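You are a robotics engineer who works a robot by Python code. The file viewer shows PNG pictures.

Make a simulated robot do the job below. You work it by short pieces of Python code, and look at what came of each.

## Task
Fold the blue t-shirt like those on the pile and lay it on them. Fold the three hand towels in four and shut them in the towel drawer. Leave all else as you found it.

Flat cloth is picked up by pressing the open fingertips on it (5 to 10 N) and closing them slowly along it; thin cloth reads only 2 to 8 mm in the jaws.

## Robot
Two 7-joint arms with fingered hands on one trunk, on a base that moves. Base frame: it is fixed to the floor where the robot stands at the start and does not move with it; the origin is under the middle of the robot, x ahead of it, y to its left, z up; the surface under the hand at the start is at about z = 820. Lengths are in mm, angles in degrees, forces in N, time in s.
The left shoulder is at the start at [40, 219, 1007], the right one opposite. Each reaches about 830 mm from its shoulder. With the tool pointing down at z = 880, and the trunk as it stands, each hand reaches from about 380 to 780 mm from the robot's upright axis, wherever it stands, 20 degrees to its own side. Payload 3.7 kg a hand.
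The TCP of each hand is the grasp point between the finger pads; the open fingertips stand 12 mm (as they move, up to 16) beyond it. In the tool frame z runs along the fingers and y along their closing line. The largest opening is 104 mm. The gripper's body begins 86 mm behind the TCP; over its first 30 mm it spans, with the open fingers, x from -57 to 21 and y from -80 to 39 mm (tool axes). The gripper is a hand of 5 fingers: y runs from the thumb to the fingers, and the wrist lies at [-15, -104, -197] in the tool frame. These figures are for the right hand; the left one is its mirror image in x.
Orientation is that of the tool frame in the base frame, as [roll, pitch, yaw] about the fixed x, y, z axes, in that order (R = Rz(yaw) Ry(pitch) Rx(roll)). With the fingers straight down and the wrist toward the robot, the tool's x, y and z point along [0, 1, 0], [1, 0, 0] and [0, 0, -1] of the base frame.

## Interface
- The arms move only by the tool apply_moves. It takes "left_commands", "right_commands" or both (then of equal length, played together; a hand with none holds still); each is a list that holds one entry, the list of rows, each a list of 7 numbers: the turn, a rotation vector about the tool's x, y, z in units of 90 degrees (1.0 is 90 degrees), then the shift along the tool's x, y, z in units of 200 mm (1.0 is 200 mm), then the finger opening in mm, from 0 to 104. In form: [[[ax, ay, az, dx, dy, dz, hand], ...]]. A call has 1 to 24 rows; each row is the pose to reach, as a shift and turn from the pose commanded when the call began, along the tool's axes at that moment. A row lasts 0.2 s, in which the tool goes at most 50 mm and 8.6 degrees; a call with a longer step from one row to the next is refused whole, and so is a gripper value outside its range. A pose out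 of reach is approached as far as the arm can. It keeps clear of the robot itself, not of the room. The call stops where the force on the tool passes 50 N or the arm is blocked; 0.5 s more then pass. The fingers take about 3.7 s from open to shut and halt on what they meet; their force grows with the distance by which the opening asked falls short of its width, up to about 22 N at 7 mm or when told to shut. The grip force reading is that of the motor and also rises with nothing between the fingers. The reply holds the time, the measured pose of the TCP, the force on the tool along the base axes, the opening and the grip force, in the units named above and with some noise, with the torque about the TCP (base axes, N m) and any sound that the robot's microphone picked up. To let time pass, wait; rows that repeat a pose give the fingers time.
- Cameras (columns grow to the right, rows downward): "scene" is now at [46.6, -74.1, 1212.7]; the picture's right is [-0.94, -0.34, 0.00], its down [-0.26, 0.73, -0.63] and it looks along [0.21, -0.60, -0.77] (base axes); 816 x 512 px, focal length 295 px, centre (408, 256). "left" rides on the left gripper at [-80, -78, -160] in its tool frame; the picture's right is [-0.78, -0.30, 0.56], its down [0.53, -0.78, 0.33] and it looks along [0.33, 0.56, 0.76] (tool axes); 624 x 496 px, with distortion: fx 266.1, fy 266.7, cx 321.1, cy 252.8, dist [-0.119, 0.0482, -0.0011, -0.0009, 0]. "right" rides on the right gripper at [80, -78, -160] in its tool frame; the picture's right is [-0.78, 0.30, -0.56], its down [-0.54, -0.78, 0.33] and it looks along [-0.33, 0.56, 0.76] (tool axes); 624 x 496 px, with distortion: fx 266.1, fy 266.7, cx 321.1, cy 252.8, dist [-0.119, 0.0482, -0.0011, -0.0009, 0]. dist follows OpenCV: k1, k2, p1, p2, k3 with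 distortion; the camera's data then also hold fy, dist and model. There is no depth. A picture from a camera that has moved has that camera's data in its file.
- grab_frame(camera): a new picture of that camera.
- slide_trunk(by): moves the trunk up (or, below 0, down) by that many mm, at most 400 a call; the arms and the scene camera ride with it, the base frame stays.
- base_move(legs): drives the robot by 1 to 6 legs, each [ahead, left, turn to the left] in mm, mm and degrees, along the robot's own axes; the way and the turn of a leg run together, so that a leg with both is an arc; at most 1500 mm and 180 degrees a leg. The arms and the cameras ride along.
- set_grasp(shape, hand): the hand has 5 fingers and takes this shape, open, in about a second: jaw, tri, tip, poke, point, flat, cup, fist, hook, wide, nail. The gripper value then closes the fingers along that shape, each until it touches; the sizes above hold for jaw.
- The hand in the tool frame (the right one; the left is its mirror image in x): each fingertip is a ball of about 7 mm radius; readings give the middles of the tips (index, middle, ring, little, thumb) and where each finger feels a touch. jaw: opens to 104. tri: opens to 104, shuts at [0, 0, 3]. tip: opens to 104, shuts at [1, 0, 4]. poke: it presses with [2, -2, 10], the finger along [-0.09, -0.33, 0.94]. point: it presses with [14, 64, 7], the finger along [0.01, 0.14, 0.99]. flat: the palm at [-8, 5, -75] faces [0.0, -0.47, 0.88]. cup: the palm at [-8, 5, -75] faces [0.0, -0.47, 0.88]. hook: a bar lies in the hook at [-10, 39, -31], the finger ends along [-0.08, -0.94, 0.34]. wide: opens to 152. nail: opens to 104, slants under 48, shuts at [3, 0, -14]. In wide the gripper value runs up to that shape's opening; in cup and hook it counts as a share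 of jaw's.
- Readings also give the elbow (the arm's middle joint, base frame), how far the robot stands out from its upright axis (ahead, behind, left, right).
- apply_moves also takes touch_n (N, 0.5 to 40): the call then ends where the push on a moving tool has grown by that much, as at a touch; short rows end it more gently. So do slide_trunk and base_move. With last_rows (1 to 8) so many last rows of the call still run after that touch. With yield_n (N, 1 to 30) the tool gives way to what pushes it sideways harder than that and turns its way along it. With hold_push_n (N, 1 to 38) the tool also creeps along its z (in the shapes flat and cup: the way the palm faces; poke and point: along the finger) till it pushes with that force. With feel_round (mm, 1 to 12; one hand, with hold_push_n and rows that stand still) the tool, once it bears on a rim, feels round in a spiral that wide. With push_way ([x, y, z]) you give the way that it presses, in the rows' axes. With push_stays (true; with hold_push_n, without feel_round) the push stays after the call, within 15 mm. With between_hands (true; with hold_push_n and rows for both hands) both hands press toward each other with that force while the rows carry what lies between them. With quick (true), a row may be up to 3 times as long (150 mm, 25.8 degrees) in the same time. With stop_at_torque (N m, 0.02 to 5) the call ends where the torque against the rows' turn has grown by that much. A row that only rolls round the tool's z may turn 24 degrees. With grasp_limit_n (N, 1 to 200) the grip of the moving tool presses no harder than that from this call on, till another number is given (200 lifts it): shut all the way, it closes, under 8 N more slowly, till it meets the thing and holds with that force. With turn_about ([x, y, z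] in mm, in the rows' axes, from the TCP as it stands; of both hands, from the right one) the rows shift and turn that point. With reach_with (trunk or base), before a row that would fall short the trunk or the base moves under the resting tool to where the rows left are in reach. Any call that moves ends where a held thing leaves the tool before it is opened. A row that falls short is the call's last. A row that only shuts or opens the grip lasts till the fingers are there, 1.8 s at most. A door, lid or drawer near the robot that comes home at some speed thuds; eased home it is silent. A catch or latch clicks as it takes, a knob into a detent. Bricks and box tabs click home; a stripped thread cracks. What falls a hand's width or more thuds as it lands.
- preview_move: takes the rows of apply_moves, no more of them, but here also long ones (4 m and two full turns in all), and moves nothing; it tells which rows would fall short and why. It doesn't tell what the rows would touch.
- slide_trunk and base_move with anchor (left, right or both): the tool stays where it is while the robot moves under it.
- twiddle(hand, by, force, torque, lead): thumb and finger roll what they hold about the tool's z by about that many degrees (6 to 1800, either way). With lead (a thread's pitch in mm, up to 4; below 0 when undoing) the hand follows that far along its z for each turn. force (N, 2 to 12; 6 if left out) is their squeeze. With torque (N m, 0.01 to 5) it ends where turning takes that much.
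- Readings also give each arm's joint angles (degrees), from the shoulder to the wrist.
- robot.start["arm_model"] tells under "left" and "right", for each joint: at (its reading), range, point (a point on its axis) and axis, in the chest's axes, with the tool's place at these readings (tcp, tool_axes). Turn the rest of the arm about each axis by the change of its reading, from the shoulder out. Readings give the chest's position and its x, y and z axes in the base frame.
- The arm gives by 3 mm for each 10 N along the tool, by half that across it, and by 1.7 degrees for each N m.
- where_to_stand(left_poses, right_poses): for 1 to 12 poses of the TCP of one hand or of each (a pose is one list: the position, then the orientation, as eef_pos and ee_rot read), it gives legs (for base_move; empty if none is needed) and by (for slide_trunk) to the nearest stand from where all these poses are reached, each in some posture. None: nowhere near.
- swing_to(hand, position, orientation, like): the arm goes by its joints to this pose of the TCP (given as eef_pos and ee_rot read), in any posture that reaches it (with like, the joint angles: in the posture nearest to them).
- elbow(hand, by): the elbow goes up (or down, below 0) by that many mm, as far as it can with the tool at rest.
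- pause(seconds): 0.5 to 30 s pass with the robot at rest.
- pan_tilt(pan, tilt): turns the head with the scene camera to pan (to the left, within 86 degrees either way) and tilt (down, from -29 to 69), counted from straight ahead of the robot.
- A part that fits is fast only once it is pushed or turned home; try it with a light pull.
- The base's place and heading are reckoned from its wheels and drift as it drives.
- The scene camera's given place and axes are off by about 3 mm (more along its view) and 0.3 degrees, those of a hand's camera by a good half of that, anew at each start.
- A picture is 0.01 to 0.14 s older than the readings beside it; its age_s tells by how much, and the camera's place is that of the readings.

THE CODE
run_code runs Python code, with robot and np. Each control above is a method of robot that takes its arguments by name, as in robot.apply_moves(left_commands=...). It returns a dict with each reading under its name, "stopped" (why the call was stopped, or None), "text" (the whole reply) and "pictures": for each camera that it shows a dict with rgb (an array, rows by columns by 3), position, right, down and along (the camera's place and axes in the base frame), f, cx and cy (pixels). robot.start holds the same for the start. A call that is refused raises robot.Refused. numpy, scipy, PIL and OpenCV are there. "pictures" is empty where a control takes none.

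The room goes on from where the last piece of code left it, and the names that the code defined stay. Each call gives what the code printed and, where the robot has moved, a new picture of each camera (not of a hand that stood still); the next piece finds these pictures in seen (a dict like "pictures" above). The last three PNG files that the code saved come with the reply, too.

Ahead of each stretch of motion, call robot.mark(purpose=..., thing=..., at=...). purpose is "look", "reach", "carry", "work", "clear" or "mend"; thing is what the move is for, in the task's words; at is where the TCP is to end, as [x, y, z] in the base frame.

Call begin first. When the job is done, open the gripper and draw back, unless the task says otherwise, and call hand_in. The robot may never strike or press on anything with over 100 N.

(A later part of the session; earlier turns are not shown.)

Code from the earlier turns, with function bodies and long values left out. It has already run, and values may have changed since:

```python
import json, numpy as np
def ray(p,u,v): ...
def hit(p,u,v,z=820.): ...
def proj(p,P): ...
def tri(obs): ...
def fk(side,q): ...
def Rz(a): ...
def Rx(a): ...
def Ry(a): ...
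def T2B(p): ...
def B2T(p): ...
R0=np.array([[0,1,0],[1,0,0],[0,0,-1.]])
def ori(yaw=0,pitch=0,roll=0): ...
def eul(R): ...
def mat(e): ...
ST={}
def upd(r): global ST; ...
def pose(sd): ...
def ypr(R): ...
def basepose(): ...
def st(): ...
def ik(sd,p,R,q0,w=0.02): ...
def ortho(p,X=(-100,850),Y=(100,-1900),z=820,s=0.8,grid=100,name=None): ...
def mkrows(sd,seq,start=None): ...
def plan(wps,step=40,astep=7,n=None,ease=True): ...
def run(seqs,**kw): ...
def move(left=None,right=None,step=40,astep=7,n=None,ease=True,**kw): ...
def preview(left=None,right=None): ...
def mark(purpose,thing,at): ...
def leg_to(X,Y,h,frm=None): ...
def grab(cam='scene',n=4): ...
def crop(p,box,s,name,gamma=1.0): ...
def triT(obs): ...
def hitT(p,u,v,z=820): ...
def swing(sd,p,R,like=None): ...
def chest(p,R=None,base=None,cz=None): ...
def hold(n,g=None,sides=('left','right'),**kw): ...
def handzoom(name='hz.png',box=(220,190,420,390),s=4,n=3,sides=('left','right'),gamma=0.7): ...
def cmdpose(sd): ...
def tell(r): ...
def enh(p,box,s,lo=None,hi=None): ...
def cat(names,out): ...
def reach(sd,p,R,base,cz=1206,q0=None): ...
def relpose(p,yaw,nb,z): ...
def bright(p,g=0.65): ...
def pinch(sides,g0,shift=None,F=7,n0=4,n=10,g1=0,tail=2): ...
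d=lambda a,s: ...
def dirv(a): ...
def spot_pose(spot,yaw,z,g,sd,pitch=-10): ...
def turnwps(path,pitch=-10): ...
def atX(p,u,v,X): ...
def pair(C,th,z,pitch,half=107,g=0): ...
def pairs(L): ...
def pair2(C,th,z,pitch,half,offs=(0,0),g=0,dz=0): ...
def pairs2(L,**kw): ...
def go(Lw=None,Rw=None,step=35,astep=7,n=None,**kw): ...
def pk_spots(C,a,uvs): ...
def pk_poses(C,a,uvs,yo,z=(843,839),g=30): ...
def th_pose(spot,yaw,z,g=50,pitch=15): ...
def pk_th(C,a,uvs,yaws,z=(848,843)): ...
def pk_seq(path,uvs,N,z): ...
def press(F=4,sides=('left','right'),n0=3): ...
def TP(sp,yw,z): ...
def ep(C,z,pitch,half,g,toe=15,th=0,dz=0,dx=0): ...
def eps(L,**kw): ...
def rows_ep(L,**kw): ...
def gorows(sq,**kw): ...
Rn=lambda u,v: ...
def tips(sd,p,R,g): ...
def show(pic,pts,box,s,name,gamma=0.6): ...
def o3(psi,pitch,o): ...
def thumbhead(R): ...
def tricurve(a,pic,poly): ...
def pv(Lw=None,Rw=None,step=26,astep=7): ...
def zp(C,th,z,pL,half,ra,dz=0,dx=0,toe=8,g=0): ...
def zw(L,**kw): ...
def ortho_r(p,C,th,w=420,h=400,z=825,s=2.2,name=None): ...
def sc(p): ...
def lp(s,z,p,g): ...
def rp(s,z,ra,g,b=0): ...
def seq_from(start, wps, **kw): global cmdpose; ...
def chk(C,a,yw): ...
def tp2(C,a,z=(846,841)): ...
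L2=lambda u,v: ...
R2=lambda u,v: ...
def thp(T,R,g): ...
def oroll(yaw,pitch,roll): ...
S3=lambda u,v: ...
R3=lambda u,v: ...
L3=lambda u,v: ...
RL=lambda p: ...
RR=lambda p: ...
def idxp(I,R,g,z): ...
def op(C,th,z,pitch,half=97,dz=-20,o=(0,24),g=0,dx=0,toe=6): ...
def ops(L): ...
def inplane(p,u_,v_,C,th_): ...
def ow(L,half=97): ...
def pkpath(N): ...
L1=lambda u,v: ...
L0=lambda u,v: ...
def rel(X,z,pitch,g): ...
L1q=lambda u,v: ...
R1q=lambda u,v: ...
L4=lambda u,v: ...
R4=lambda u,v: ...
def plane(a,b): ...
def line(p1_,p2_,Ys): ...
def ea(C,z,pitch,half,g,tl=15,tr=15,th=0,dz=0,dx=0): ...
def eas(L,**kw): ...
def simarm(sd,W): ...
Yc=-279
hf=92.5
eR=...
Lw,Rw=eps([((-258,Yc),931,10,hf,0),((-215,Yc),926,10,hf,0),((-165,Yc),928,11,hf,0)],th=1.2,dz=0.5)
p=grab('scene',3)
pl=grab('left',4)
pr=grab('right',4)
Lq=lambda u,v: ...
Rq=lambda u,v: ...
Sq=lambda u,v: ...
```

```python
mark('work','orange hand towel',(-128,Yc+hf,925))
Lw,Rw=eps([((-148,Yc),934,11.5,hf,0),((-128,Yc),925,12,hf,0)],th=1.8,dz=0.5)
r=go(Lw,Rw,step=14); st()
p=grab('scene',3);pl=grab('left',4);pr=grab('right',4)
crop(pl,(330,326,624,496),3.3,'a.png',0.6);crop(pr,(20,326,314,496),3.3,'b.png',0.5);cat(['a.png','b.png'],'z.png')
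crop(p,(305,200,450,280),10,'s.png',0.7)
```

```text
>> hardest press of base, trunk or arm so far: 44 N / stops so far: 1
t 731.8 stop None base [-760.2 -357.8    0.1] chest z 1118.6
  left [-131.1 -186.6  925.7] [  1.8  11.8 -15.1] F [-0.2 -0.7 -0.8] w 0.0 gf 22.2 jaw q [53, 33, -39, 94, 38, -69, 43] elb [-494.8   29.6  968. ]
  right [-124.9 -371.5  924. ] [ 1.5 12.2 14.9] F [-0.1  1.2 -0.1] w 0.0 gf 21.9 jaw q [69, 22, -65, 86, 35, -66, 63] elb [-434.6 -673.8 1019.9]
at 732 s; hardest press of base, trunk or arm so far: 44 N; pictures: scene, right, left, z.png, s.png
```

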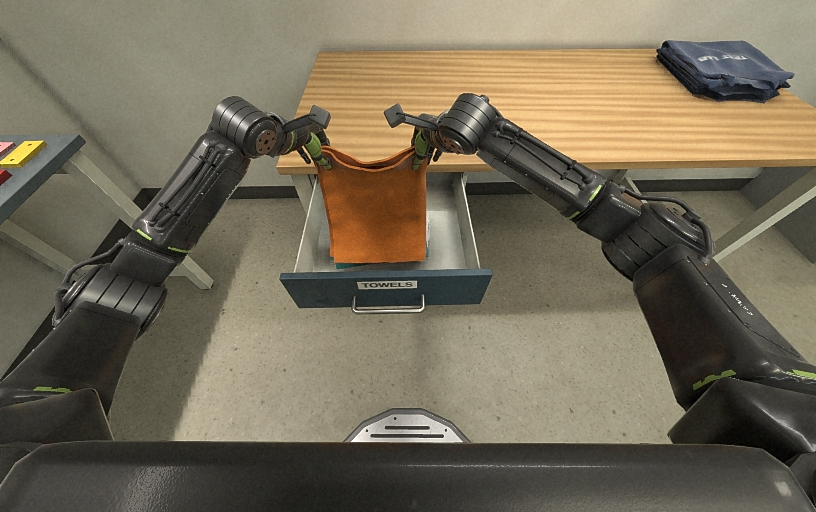

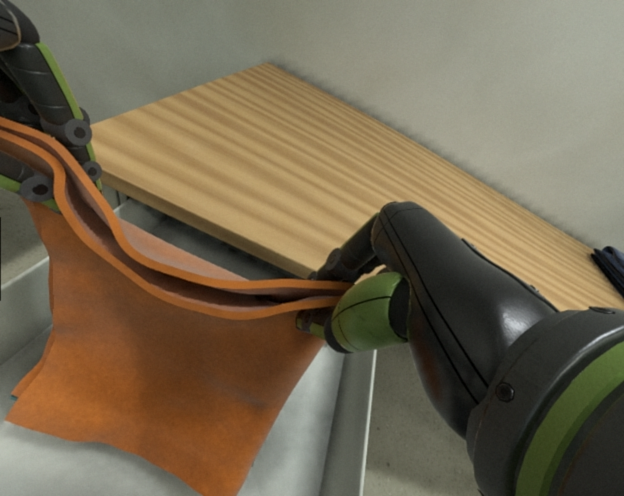

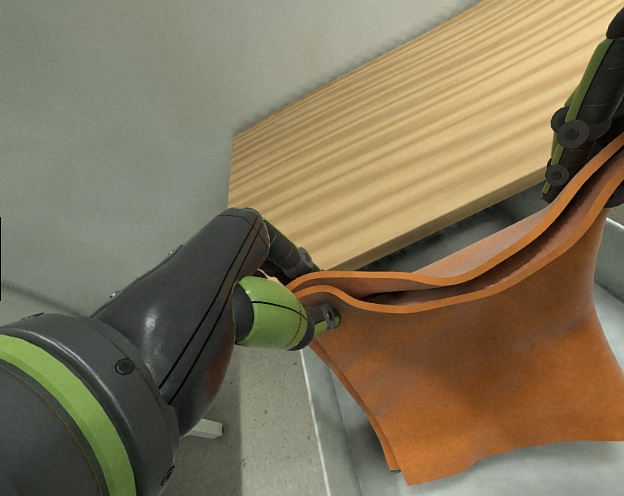

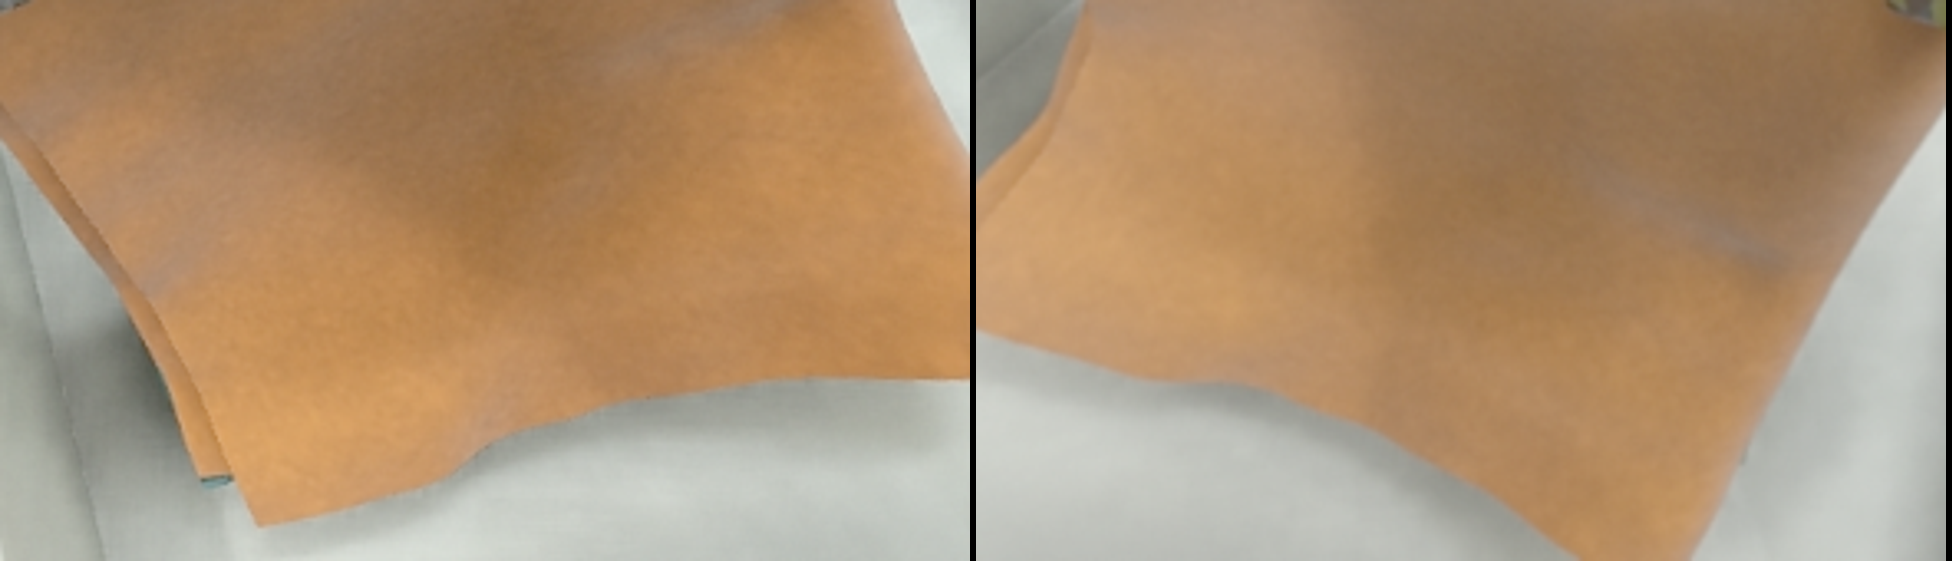

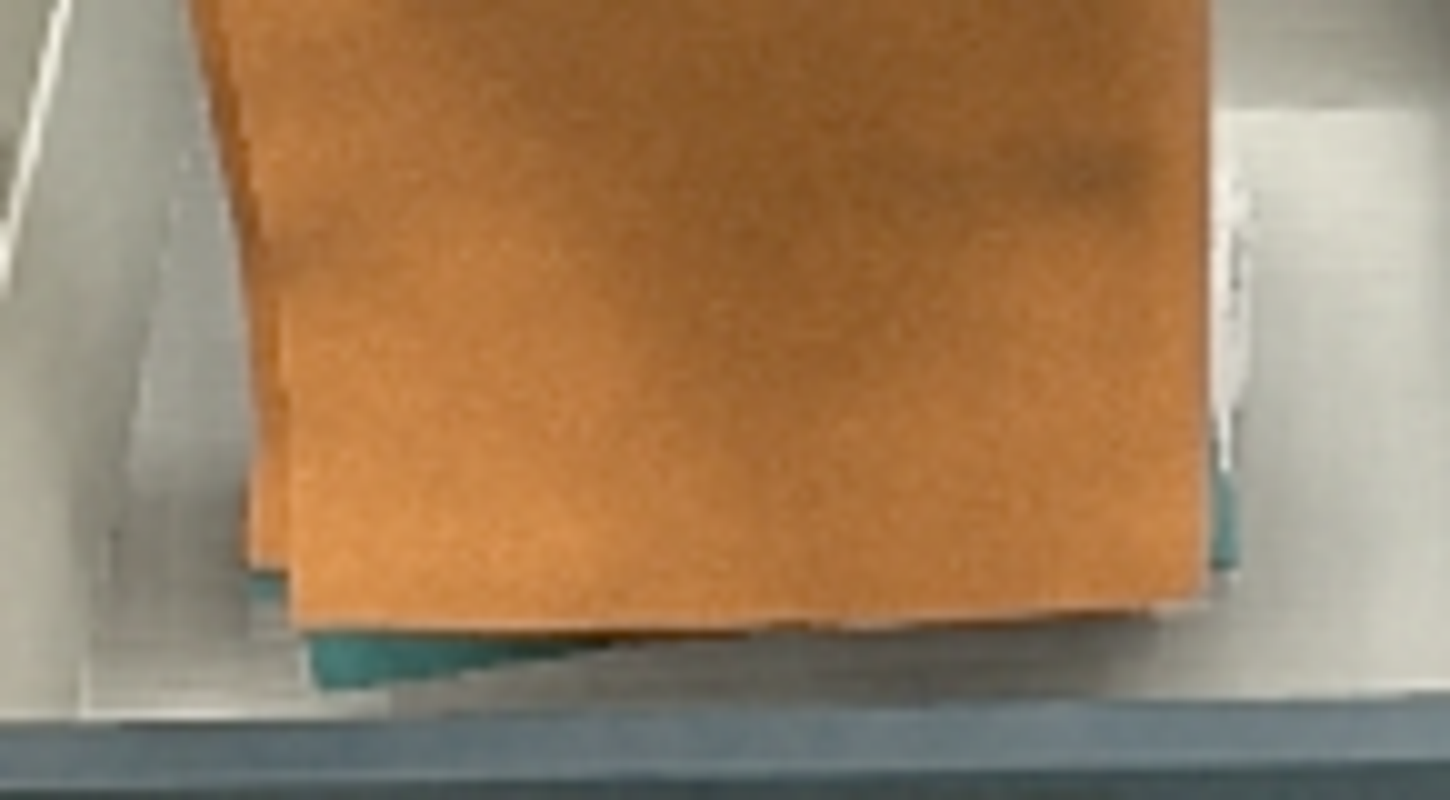

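```python
Lq=lambda u,v:(pl,330+u/3.3-.5,326+v/3.3-.5); Sq=lambda u,v:(p,305+u/10-.5,200+v/10-.5)
print('BL',triT([Lq(260,526),Sq(297,628),(pr,4,419)]),'rear',triT([Lq(198,475),Sq(250,565),(pr,11,393)]))
for z in (705,715): print(z,[hitT(*Sq(*q),z) for q in [(297,628),(750,622),(1203,598)]],[hitT(pl,*Lq(*q)[1:],z) for q in [(570,415),(800,378),(960,380)]])
mark('work','orange hand towel',(-176,Yc+hf,770))
Lw,Rw=eps([((-110,Yc),903,13,hf,0),((-90,Yc),870,14,hf,0),((-85,Yc),846,15,hf,0),((-91,Yc),823,16,hf,0),((-118,Yc),803,14,hf,0),((-150,Yc),784,13,hf,0),((-176,Yc),768,14,hf,0)],th=1.8,dz=1)
r=go(Lw,Rw,step=17); st()
p=grab('scene',3);pl=grab('left',3);pr=grab('right',3)
ortho(pl,X=(-290,-40),Y=(-120,-450),z=718,s=2.8,grid=50,name='a.png');ortho(pr,X=(-290,-40),Y=(-120,-450),z=718,s=2.8,grid=50,name='b.png')
cat(['a.png','b.png'],'o.png')
crop(p,(305,190,450,280),10,'s.png',0.7)
```

```text
BL (array([-240.1, -169.9,  707.2]), array([1.4, 3.4, 2.1])) rear (array([-223.3, -156. ,  710.3]), array([0.8, 3.6, 2.7]))
705 [array([-237.8, -165.6,  705. ]), array([-235.5, -280.3,  705. ]), array([-227.6, -395.5,  705. ])] [array([-236.5, -275.9,  705. ]), array([-241.5, -339.2,  705. ]), array([-247.4, -372.6,  705. ])]
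715 [array([-244.7, -168.7,  715. ]), array([-242.5, -281.5,  715. ]), array([-234.7, -394.8,  715. ])] [array([-236.6, -274.6,  715. ]), array([-241.5, -336.2,  715. ]), array([-247.2, -368.8,  715. ])]
  >> hardest press of base, trunk or arm so far: 44 N / stops so far: 1
t 735.4 stop None base [-760.2 -357.8    0.1] chest z 1118.1
  left [-178.1 -186.2  768.6] [  2.   14.3 -15.4] F [-0.1 -0.4 -0.4] w 0.0 gf 21.9 jaw q [30, 35, -40, 96, 21, -50, 49] elb [-572.8   36.8  897.1]
  right [-173.4 -370.8  767.3] [ 1.7 14.  15.3] F [0.1 0.9 0.1] w 0.0 gf 21.6 jaw q [49, 23, -69, 89, 13, -54, 73] elb [-488.3 -681.9  930. ]
at 735 s; hardest press of base, trunk or arm so far: 44 N; pictures: scene, right, left, o.png, s.png
```

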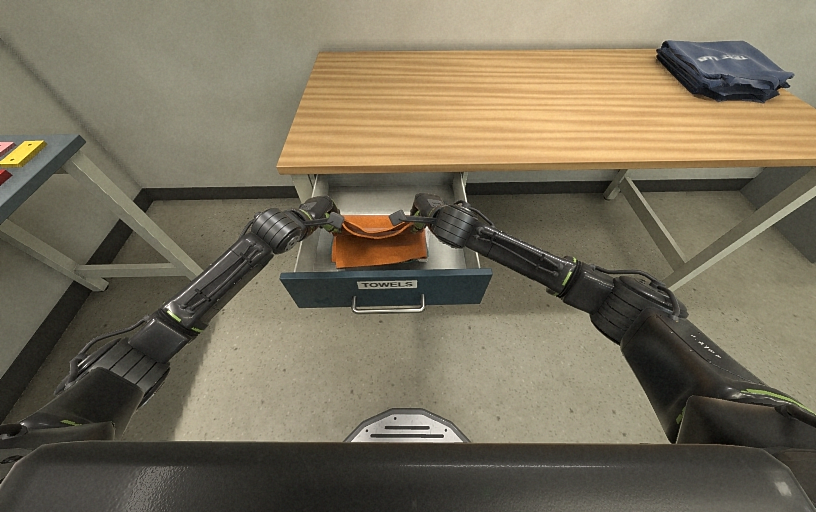

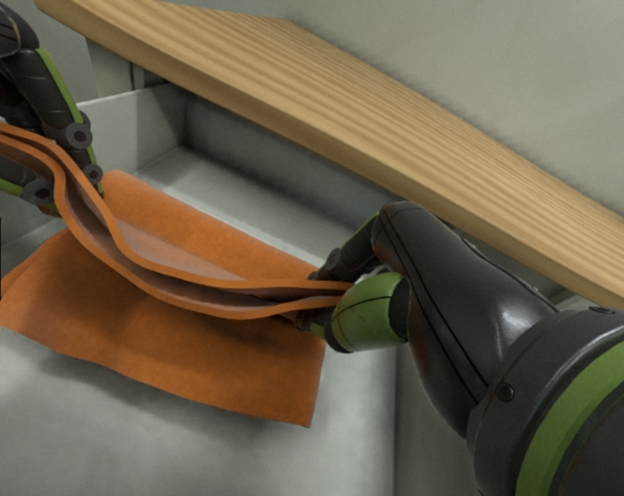

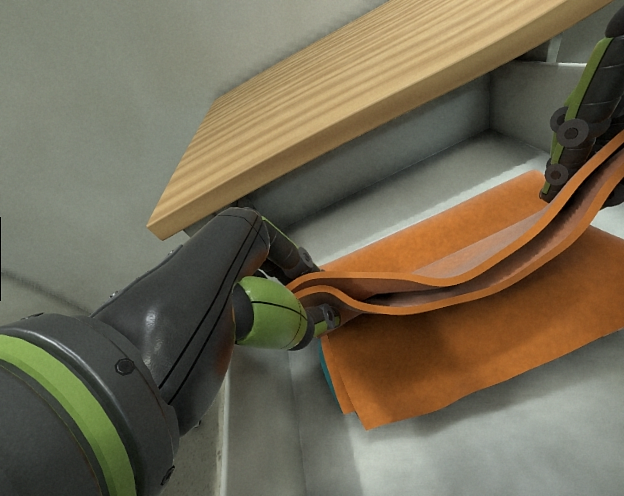

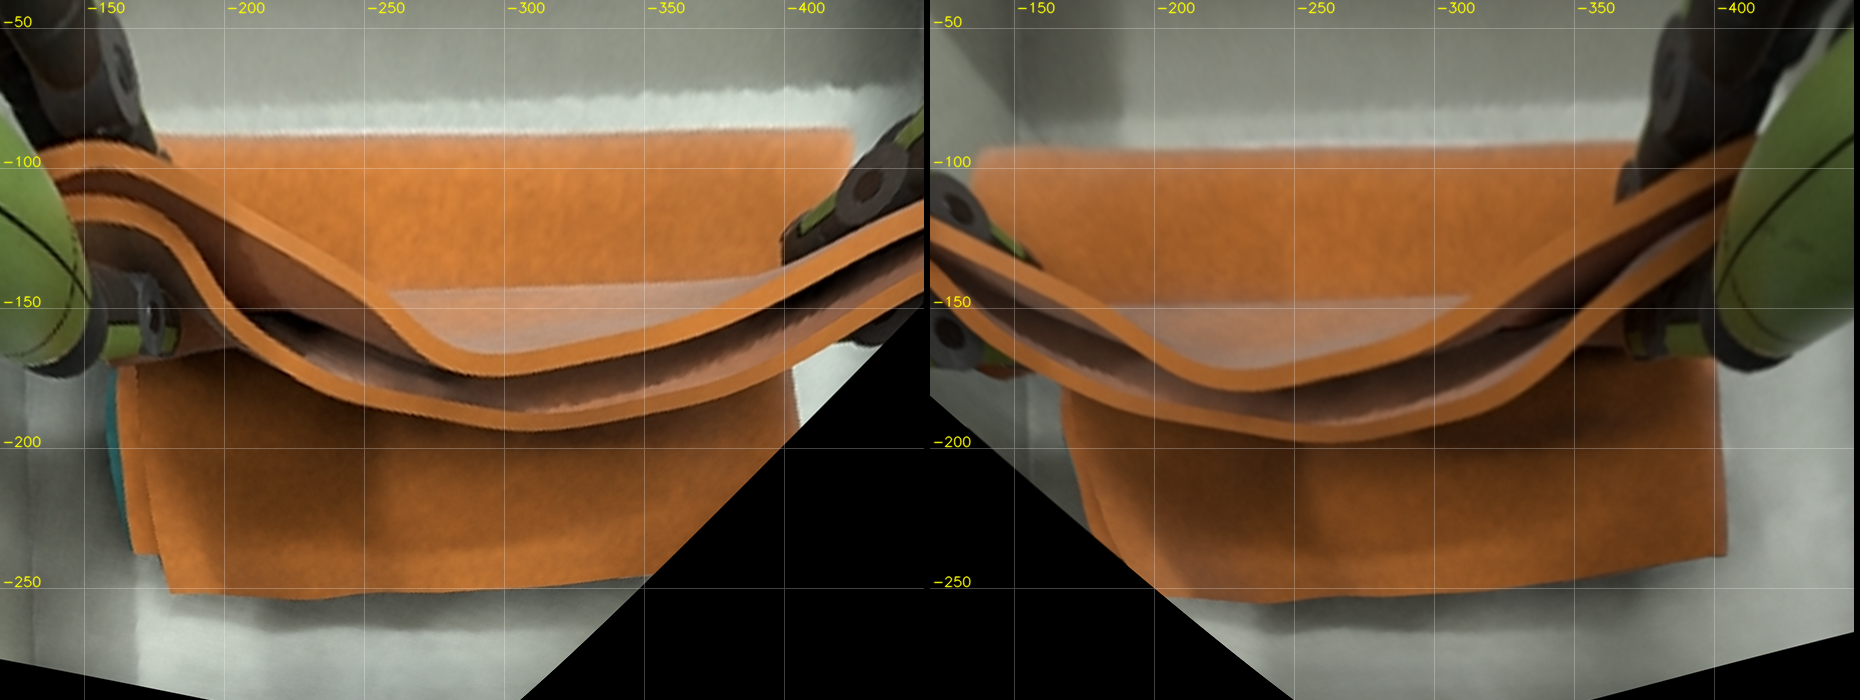

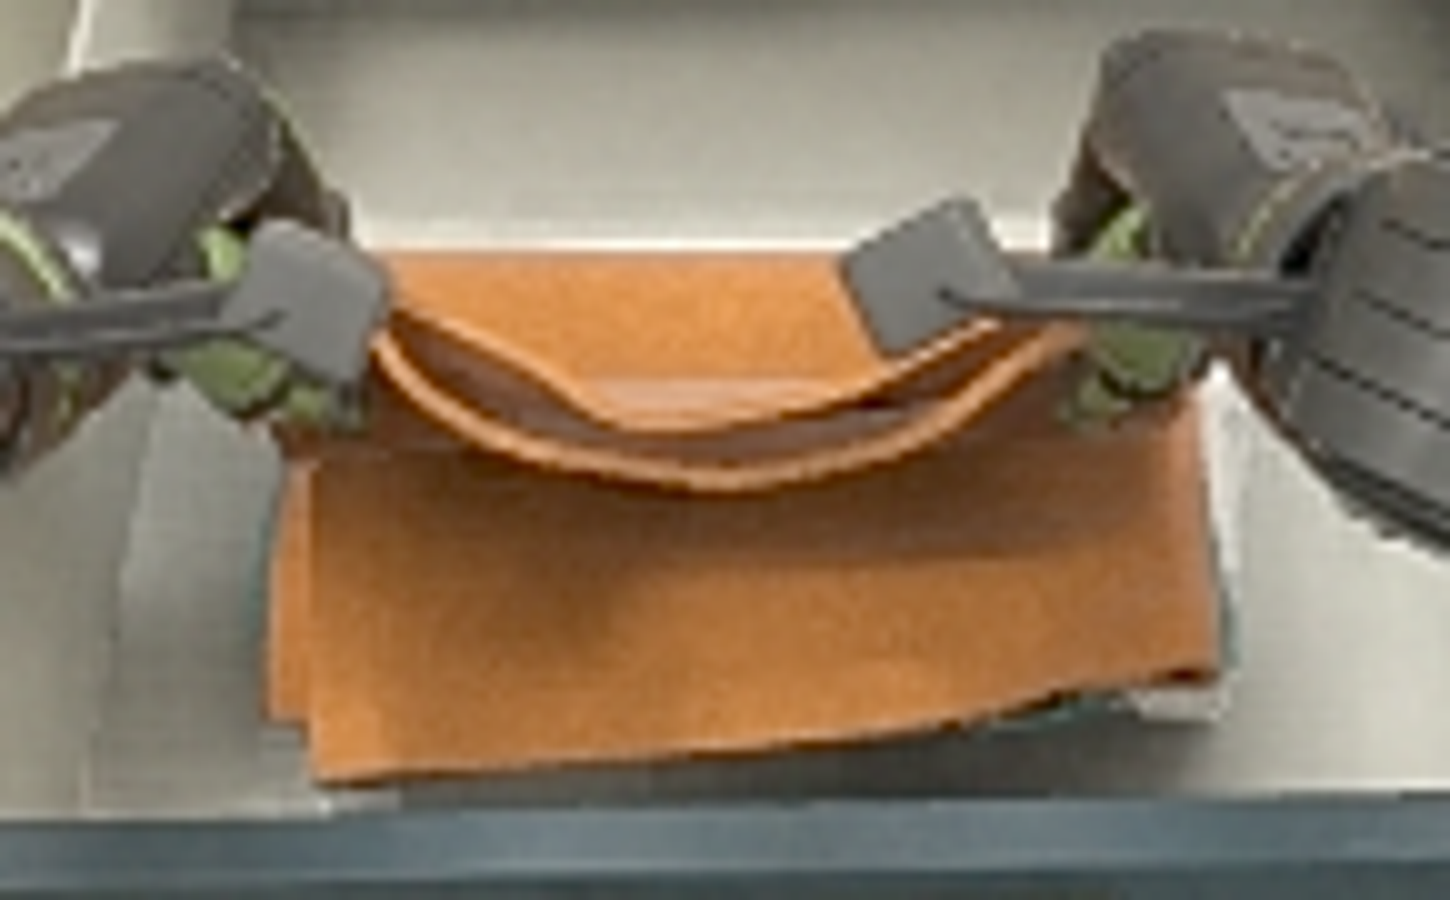

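```python
def rel(X,z,pitch,g): return ep((X,Yc-1),z,pitch,hf,g,th=2,dz=1,dx=-2)
mark('work','orange hand towel',(-208,Yc+hf,748))
W=[rel(-191,757,14,0),rel(-203,748,14,0)]
r=go([w[0] for w in W],[w[1] for w in W],step=11)
st()
if r and not r['stopped']:
    mark('clear','orange hand towel',(-240,Yc+hf,830))
    W=[rel(-213,748,10,24),rel(-226,748,5,52),rel(-235,749,3,70)]
    r=run(plan({'left':[w[0] for w in W],'right':[w[1] for w in W]},n=13,ease=False))
st()
handzoom('z.png',(160,170,480,430),3,2)
p=grab('scene',3);crop(p,(305,190,450,280),10,'s.png',0.7)
```

```text
>> hardest press of base, trunk or arm so far: 44 N / stops so far: 1
t 736.7 stop None base [-760.2 -357.8    0.1] chest z 1117.3
  left [-208.3 -187.7  749.4] [  1.9  14.3 -14.9] F [ 0.2 -1.  -0.5] w 0.0 gf 22.3 jaw q [25, 36, -40, 101, 17, -50, 52] elb [-597.7   42.9  886.1]
  right [-197.8 -373.   746.5] [ 2.2 14.  15. ] F [0.  1.3 0. ] w 0.0 gf 21.6 jaw q [46, 25, -70, 92, 9, -54, 76] elb [-501.3 -691.4  919. ]
  >> hardest press of base, trunk or arm so far: 44 N / stops so far: 1
t 739.8 stop None base [-760.2 -357.8    0.1] chest z 1117.3
  left [-240.  -187.4  749.9] [  2.    2.6 -15. ] F [-0.3  0.3 -0.5] w 69.8 gf 0.0 jaw q [28, 38, -40, 104, 28, -62, 50] elb [-588.2   50.9  898.1]
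  right [-229.5 -371.7  748.5] [ 1.9  3.1 15.2] F [-0.1  0.   0.1] w 67.0 gf 0.1 jaw q [49, 26, -70, 95, 22, -62, 72] elb [-493.5 -694.1  929. ]
at 740 s; hardest press of base, trunk or arm so far: 44 N; pictures: scene, right, left, z.png, s.png
```

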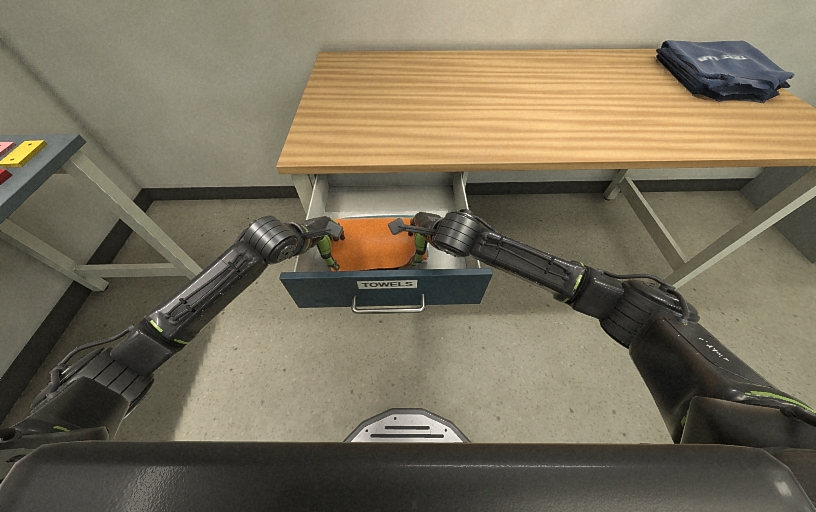

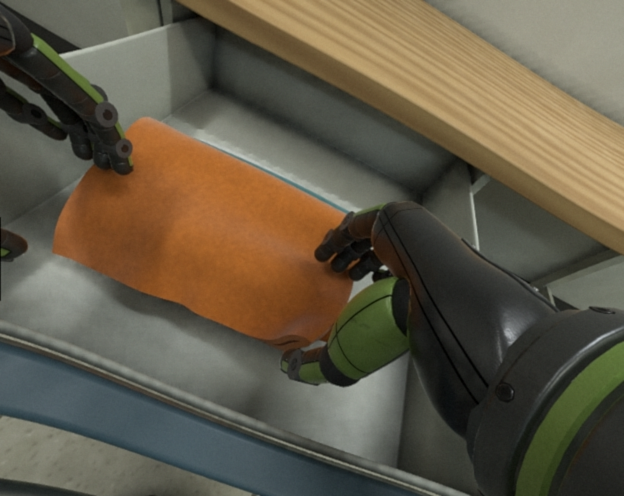

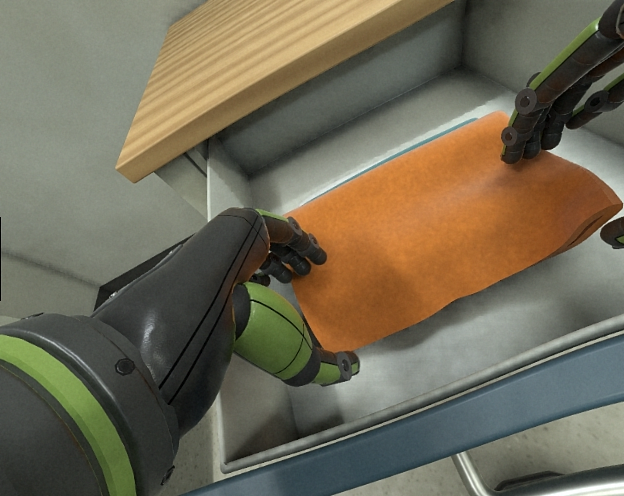

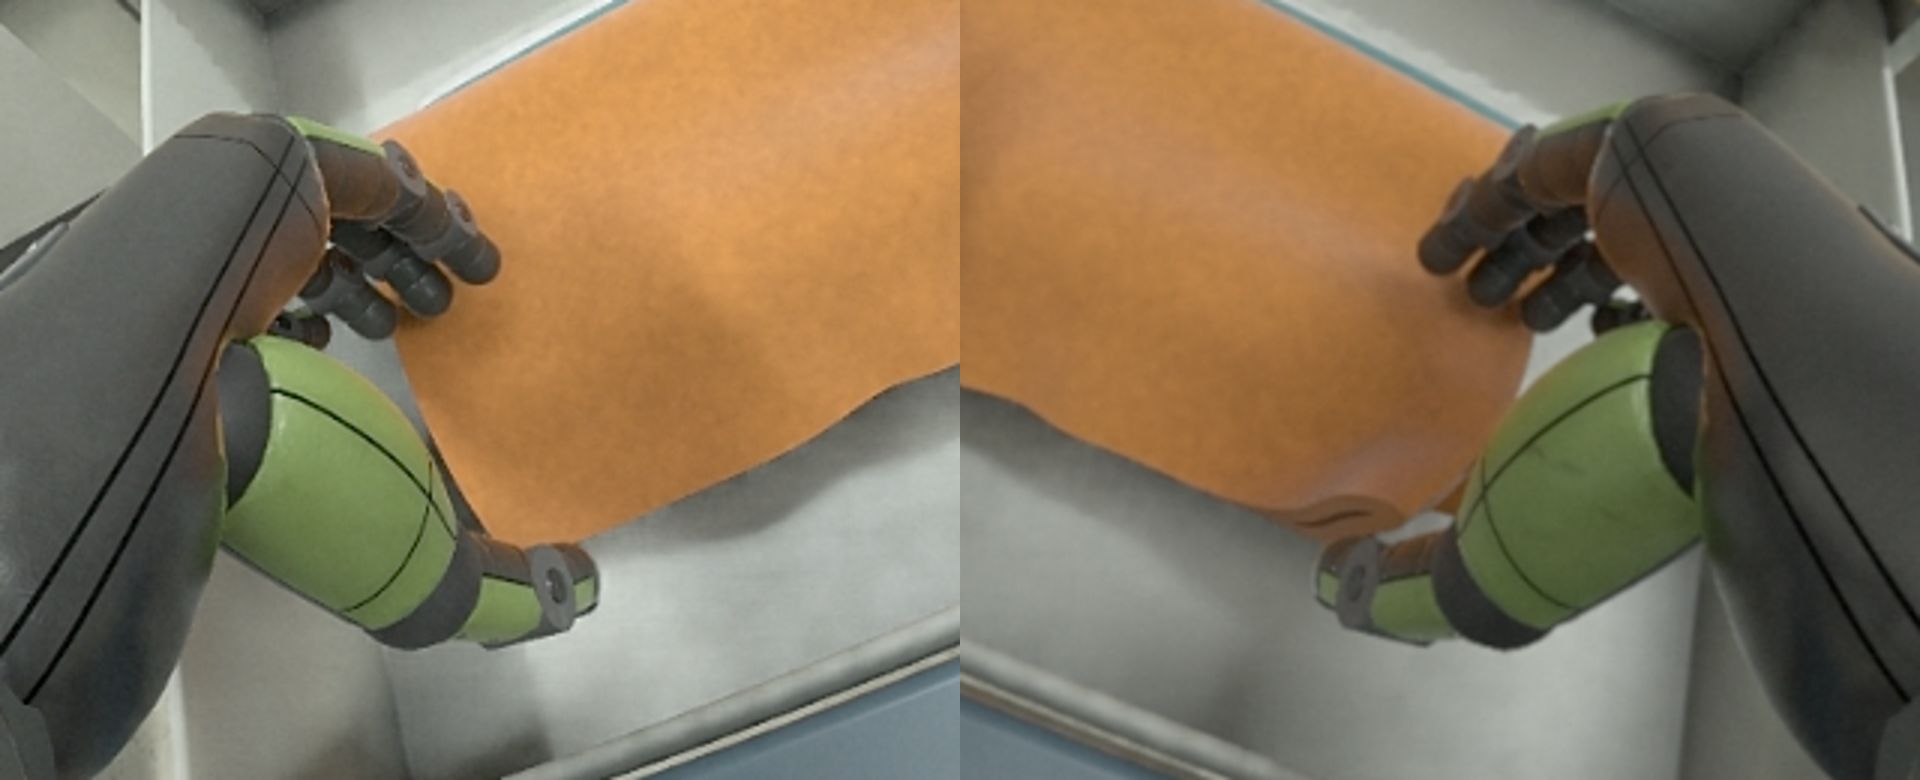

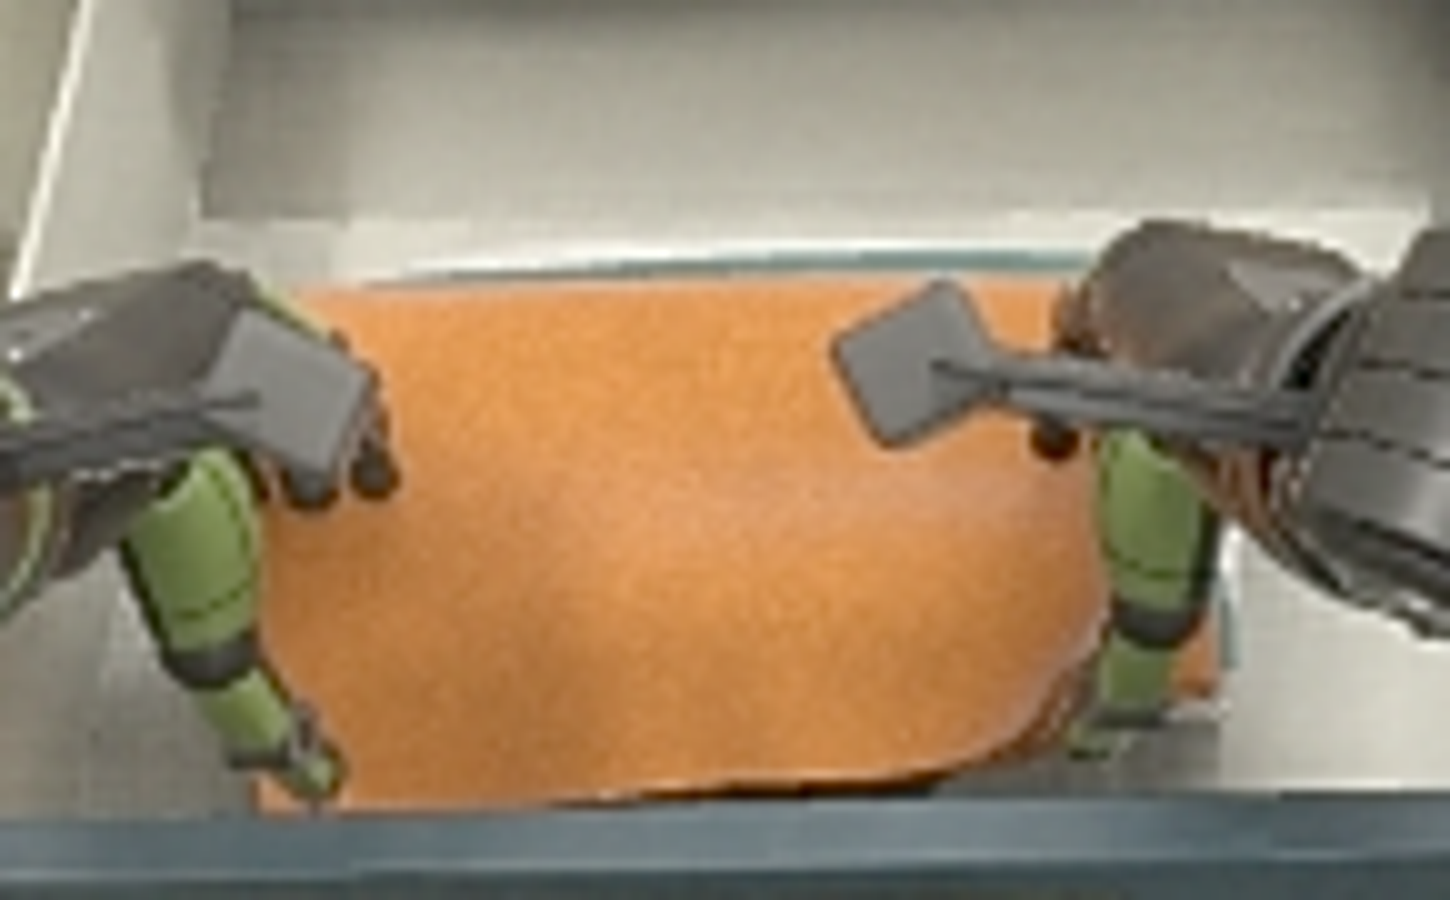

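```python
pl=grab('left',5);pr=grab('right',5)
crop(pl,(504,140,624,270),7,'a.png',0.55);crop(pr,(240,280,370,410),7,'b.png',0.5);cat(['a.png','b.png'],'z.png')
for sd in ('left','right'): print(sd,[B2T(np.array(t)).round() for t in ST[sd+'_fingertips']] if isinstance(ST[sd+'_fingertips'],list) else ST[sd+'_fingertips'])
```

```text
left [array([-410.,  117.,    4.]), array([-395.,  124.,    3.]), array([-379.,  131.,    0.]), array([-366.,  137.,  -13.]), array([-370.,   42.,    2.])]
right [array([-400.,  122.,    4.]), array([-415.,  114.,    4.]), array([-430.,  108.,    0.]), array([-443.,  102.,  -11.]), array([-370.,   43.,    3.])]
at 740 s; hardest press of base, trunk or arm so far: 44 N; pictures: z.png
```

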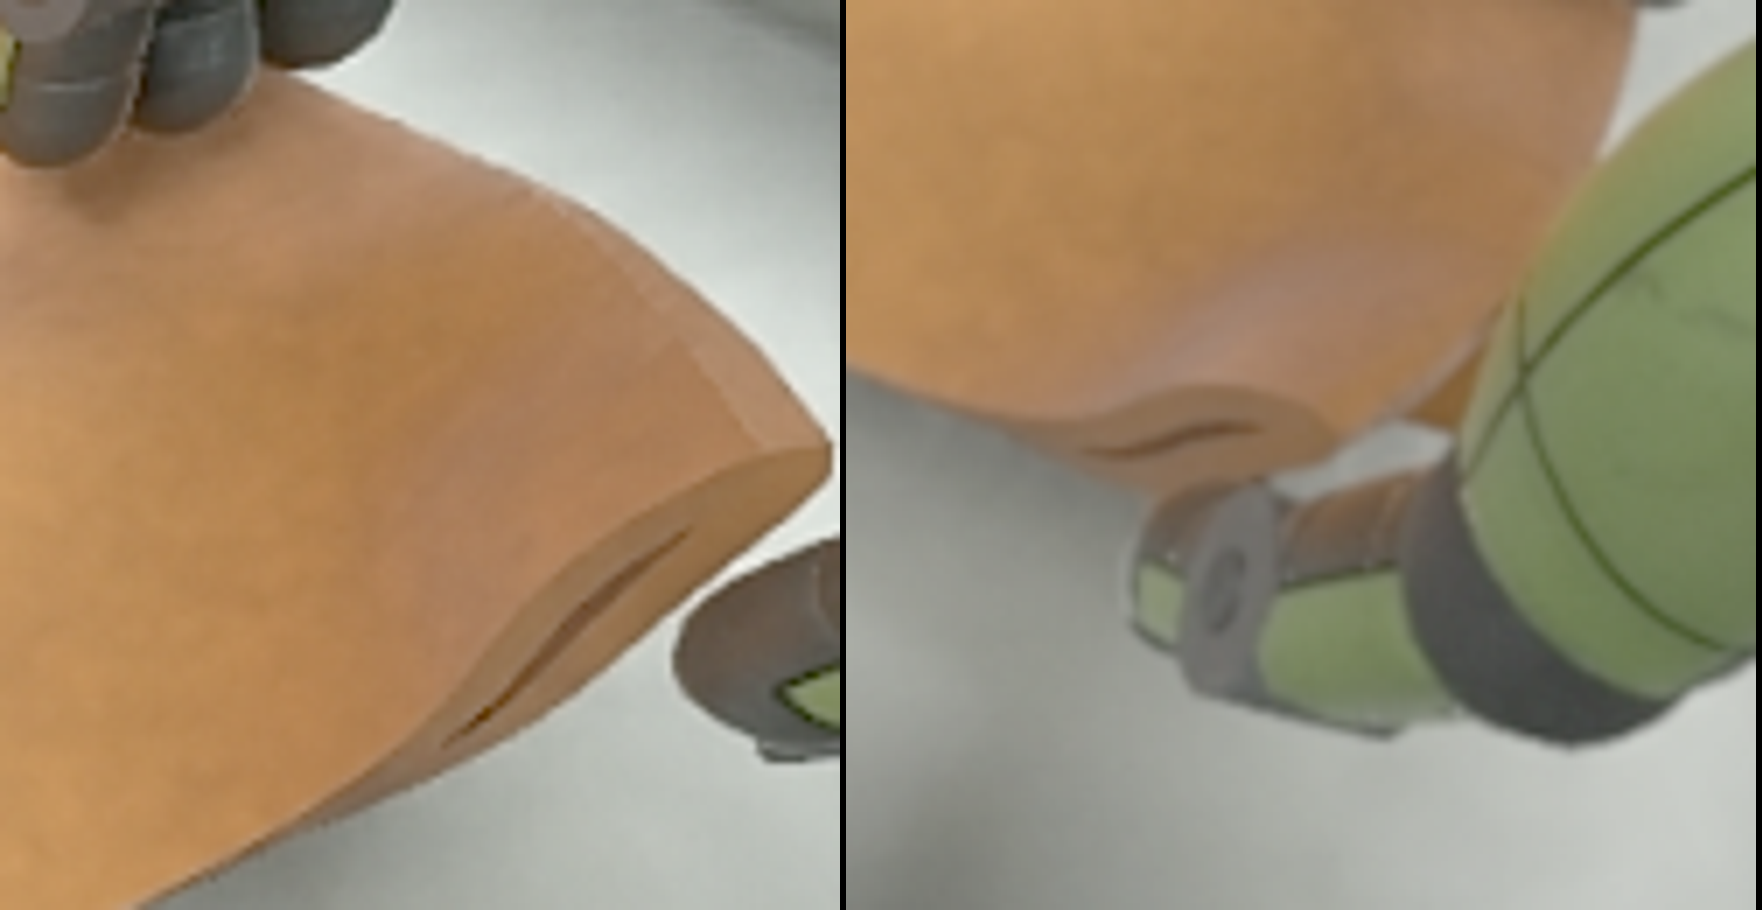

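```python
Lq=lambda u,v:(pl,504+u/7-.5,140+v/7-.5); Rq=lambda u,v:(pr,240+(u-846)/7-.5,280+v/7-.5)
print('corner',triT([Lq(830,460),Rq(1335,445)]),'slit ends',triT([Lq(690,527),Rq(1262,428)]),triT([Lq(445,746),Rq(1085,455)]))
print('notch',triT([(pl,457,298),(pr,183,304)]))
print('left corner',triT([(pl,327,351),(pr,54,251)]))
print('fold corners',triT([(pl,501,112),(pr,352,215)]),triT([(pl,286,216),(pr,143,118)]))
print('drawer inner front',[hitT(pr,*q,789) for q in [(100,368),(250,430),(400,487)]],[hitT(pl,*q,789) for q in [(300,465),(450,405),(600,340)]])
ortho(pl,X=(-330,-40),Y=(-120,-450),z=722,s=2.8,grid=50,name='a.png');ortho(pr,X=(-330,-40),Y=(-120,-450),z=722,s=2.8,grid=50,name='b.png')
cat(['a.png','b.png'],'o.png')
```

```text
corner (array([-262.6, -374.5,  761.1]), array([0.1, 0.1])) slit ends (array([-261.4, -369.1,  754.4]), array([0.4, 0.4])) (array([-263.2, -357.7,  729.4]), array([0.5, 0.5]))
notch (array([-257.6, -281.8,  700.9]), array([0.3, 0.3]))
left corner (array([-255.8, -161.2,  679.3]), array([4.3, 4.3]))
fold corners (array([-161.7, -368.8,  775.4]), array([1.8, 1.8])) (array([-155. , -179.5,  761.7]), array([1.5, 1.5]))
drawer inner front [array([-318.6, -292.3,  789. ]), array([-317.4, -357. ,  789. ]), array([-317. , -431.4,  789. ])] [array([-328.4, -165. ,  789. ]), array([-324.2, -235.7,  789. ]), array([-320.4, -299.1,  789. ])]
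at 740 s; hardest press of base, trunk or arm so far: 44 N; pictures: o.png
```

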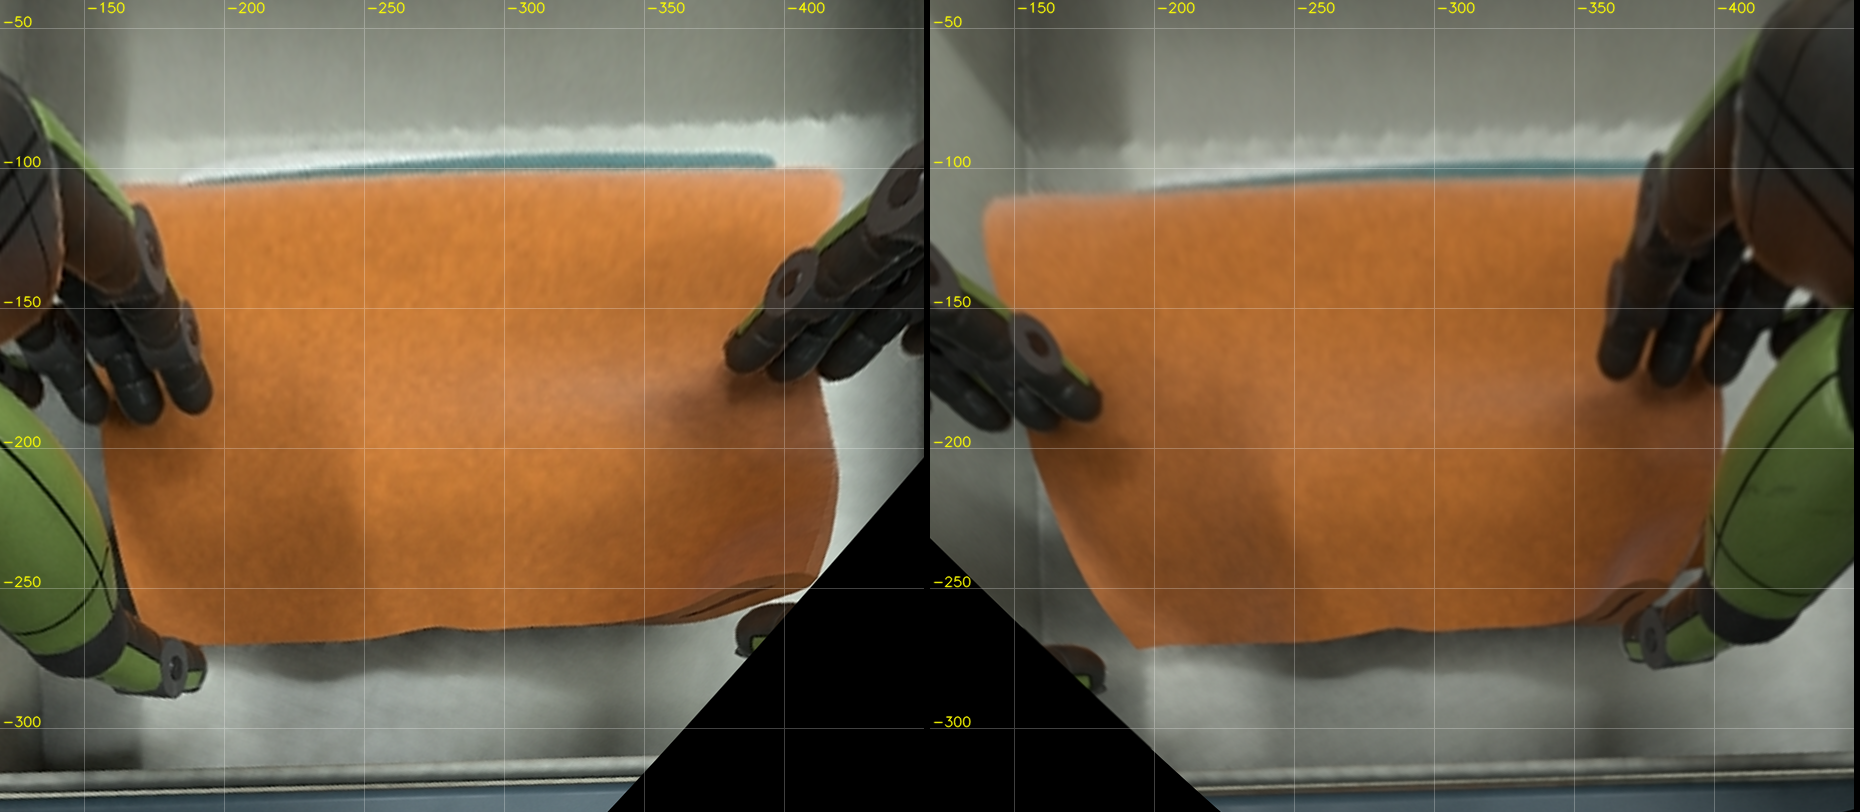

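```python
pL,RL_=cmdpose('left');pR,RR_=cmdpose('right')
mark('clear','orange hand towel',(-250,-500,900))
Lw=[(pL+[-3,1,5],RL_,72),(pL+[-5,3,20],RL_,72),(pL+[-5,5,60],RL_,62),((-262,-185,865),Ry(-20)@Rx(-10)@R0,40)]
Rw=[(pR+[-9,-16,3],RR_,77),(pR+[-13,-38,12],RR_,78),(pR+[-12,-58,60],RR_,78),((-250,-480,885),Ry(-18)@Rx(15)@R0,78)]
sq1=plan({'left':Lw[:2],'right':Rw[:2]},step=9,ease=False)
r=run(sq1)
if not r['stopped']:
    r=go(Lw[2:],Rw[2:],step=28)
st()
p=grab('scene',4);pl=grab('left',3);pr=grab('right',3)
crop(p,(305,190,450,280),10,'s.png',0.7)
ortho(pl,X=(-330,-40),Y=(-120,-450),z=722,s=2.8,grid=50,name='a.png');ortho(pr,X=(-330,-40),Y=(-120,-450),z=722,s=2.8,grid=50,name='b.png')
cat(['a.png','b.png'],'o.png')
```

```text
>> hardest press of base, trunk or arm so far: 44 N / stops so far: 1
  >> hardest press of base, trunk or arm so far: 44 N / stops so far: 1
t 743.9 stop None base [-760.2 -357.8    0.1] chest z 1118.3
  left [-262.2 -185.3  865.3] [ 0.2 20.  -9.9] F [-0.2  0.4 -0.9] w 40.3 gf 0.0 jaw q [27, 45, -38, 126, 15, -68, 57] elb [-601.6   80.7  919. ]
  right [-249.8 -479.   885. ] [ 0.1 17.9 14.8] F [0.  0.1 0. ] w 76.0 gf 0.1 jaw q [51, 49, -62, 123, 21, -66, 75] elb [-542.6 -801.4  986. ]
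at 744 s; hardest press of base, trunk or arm so far: 44 N; pictures: scene, right, left, s.png, o.png
```

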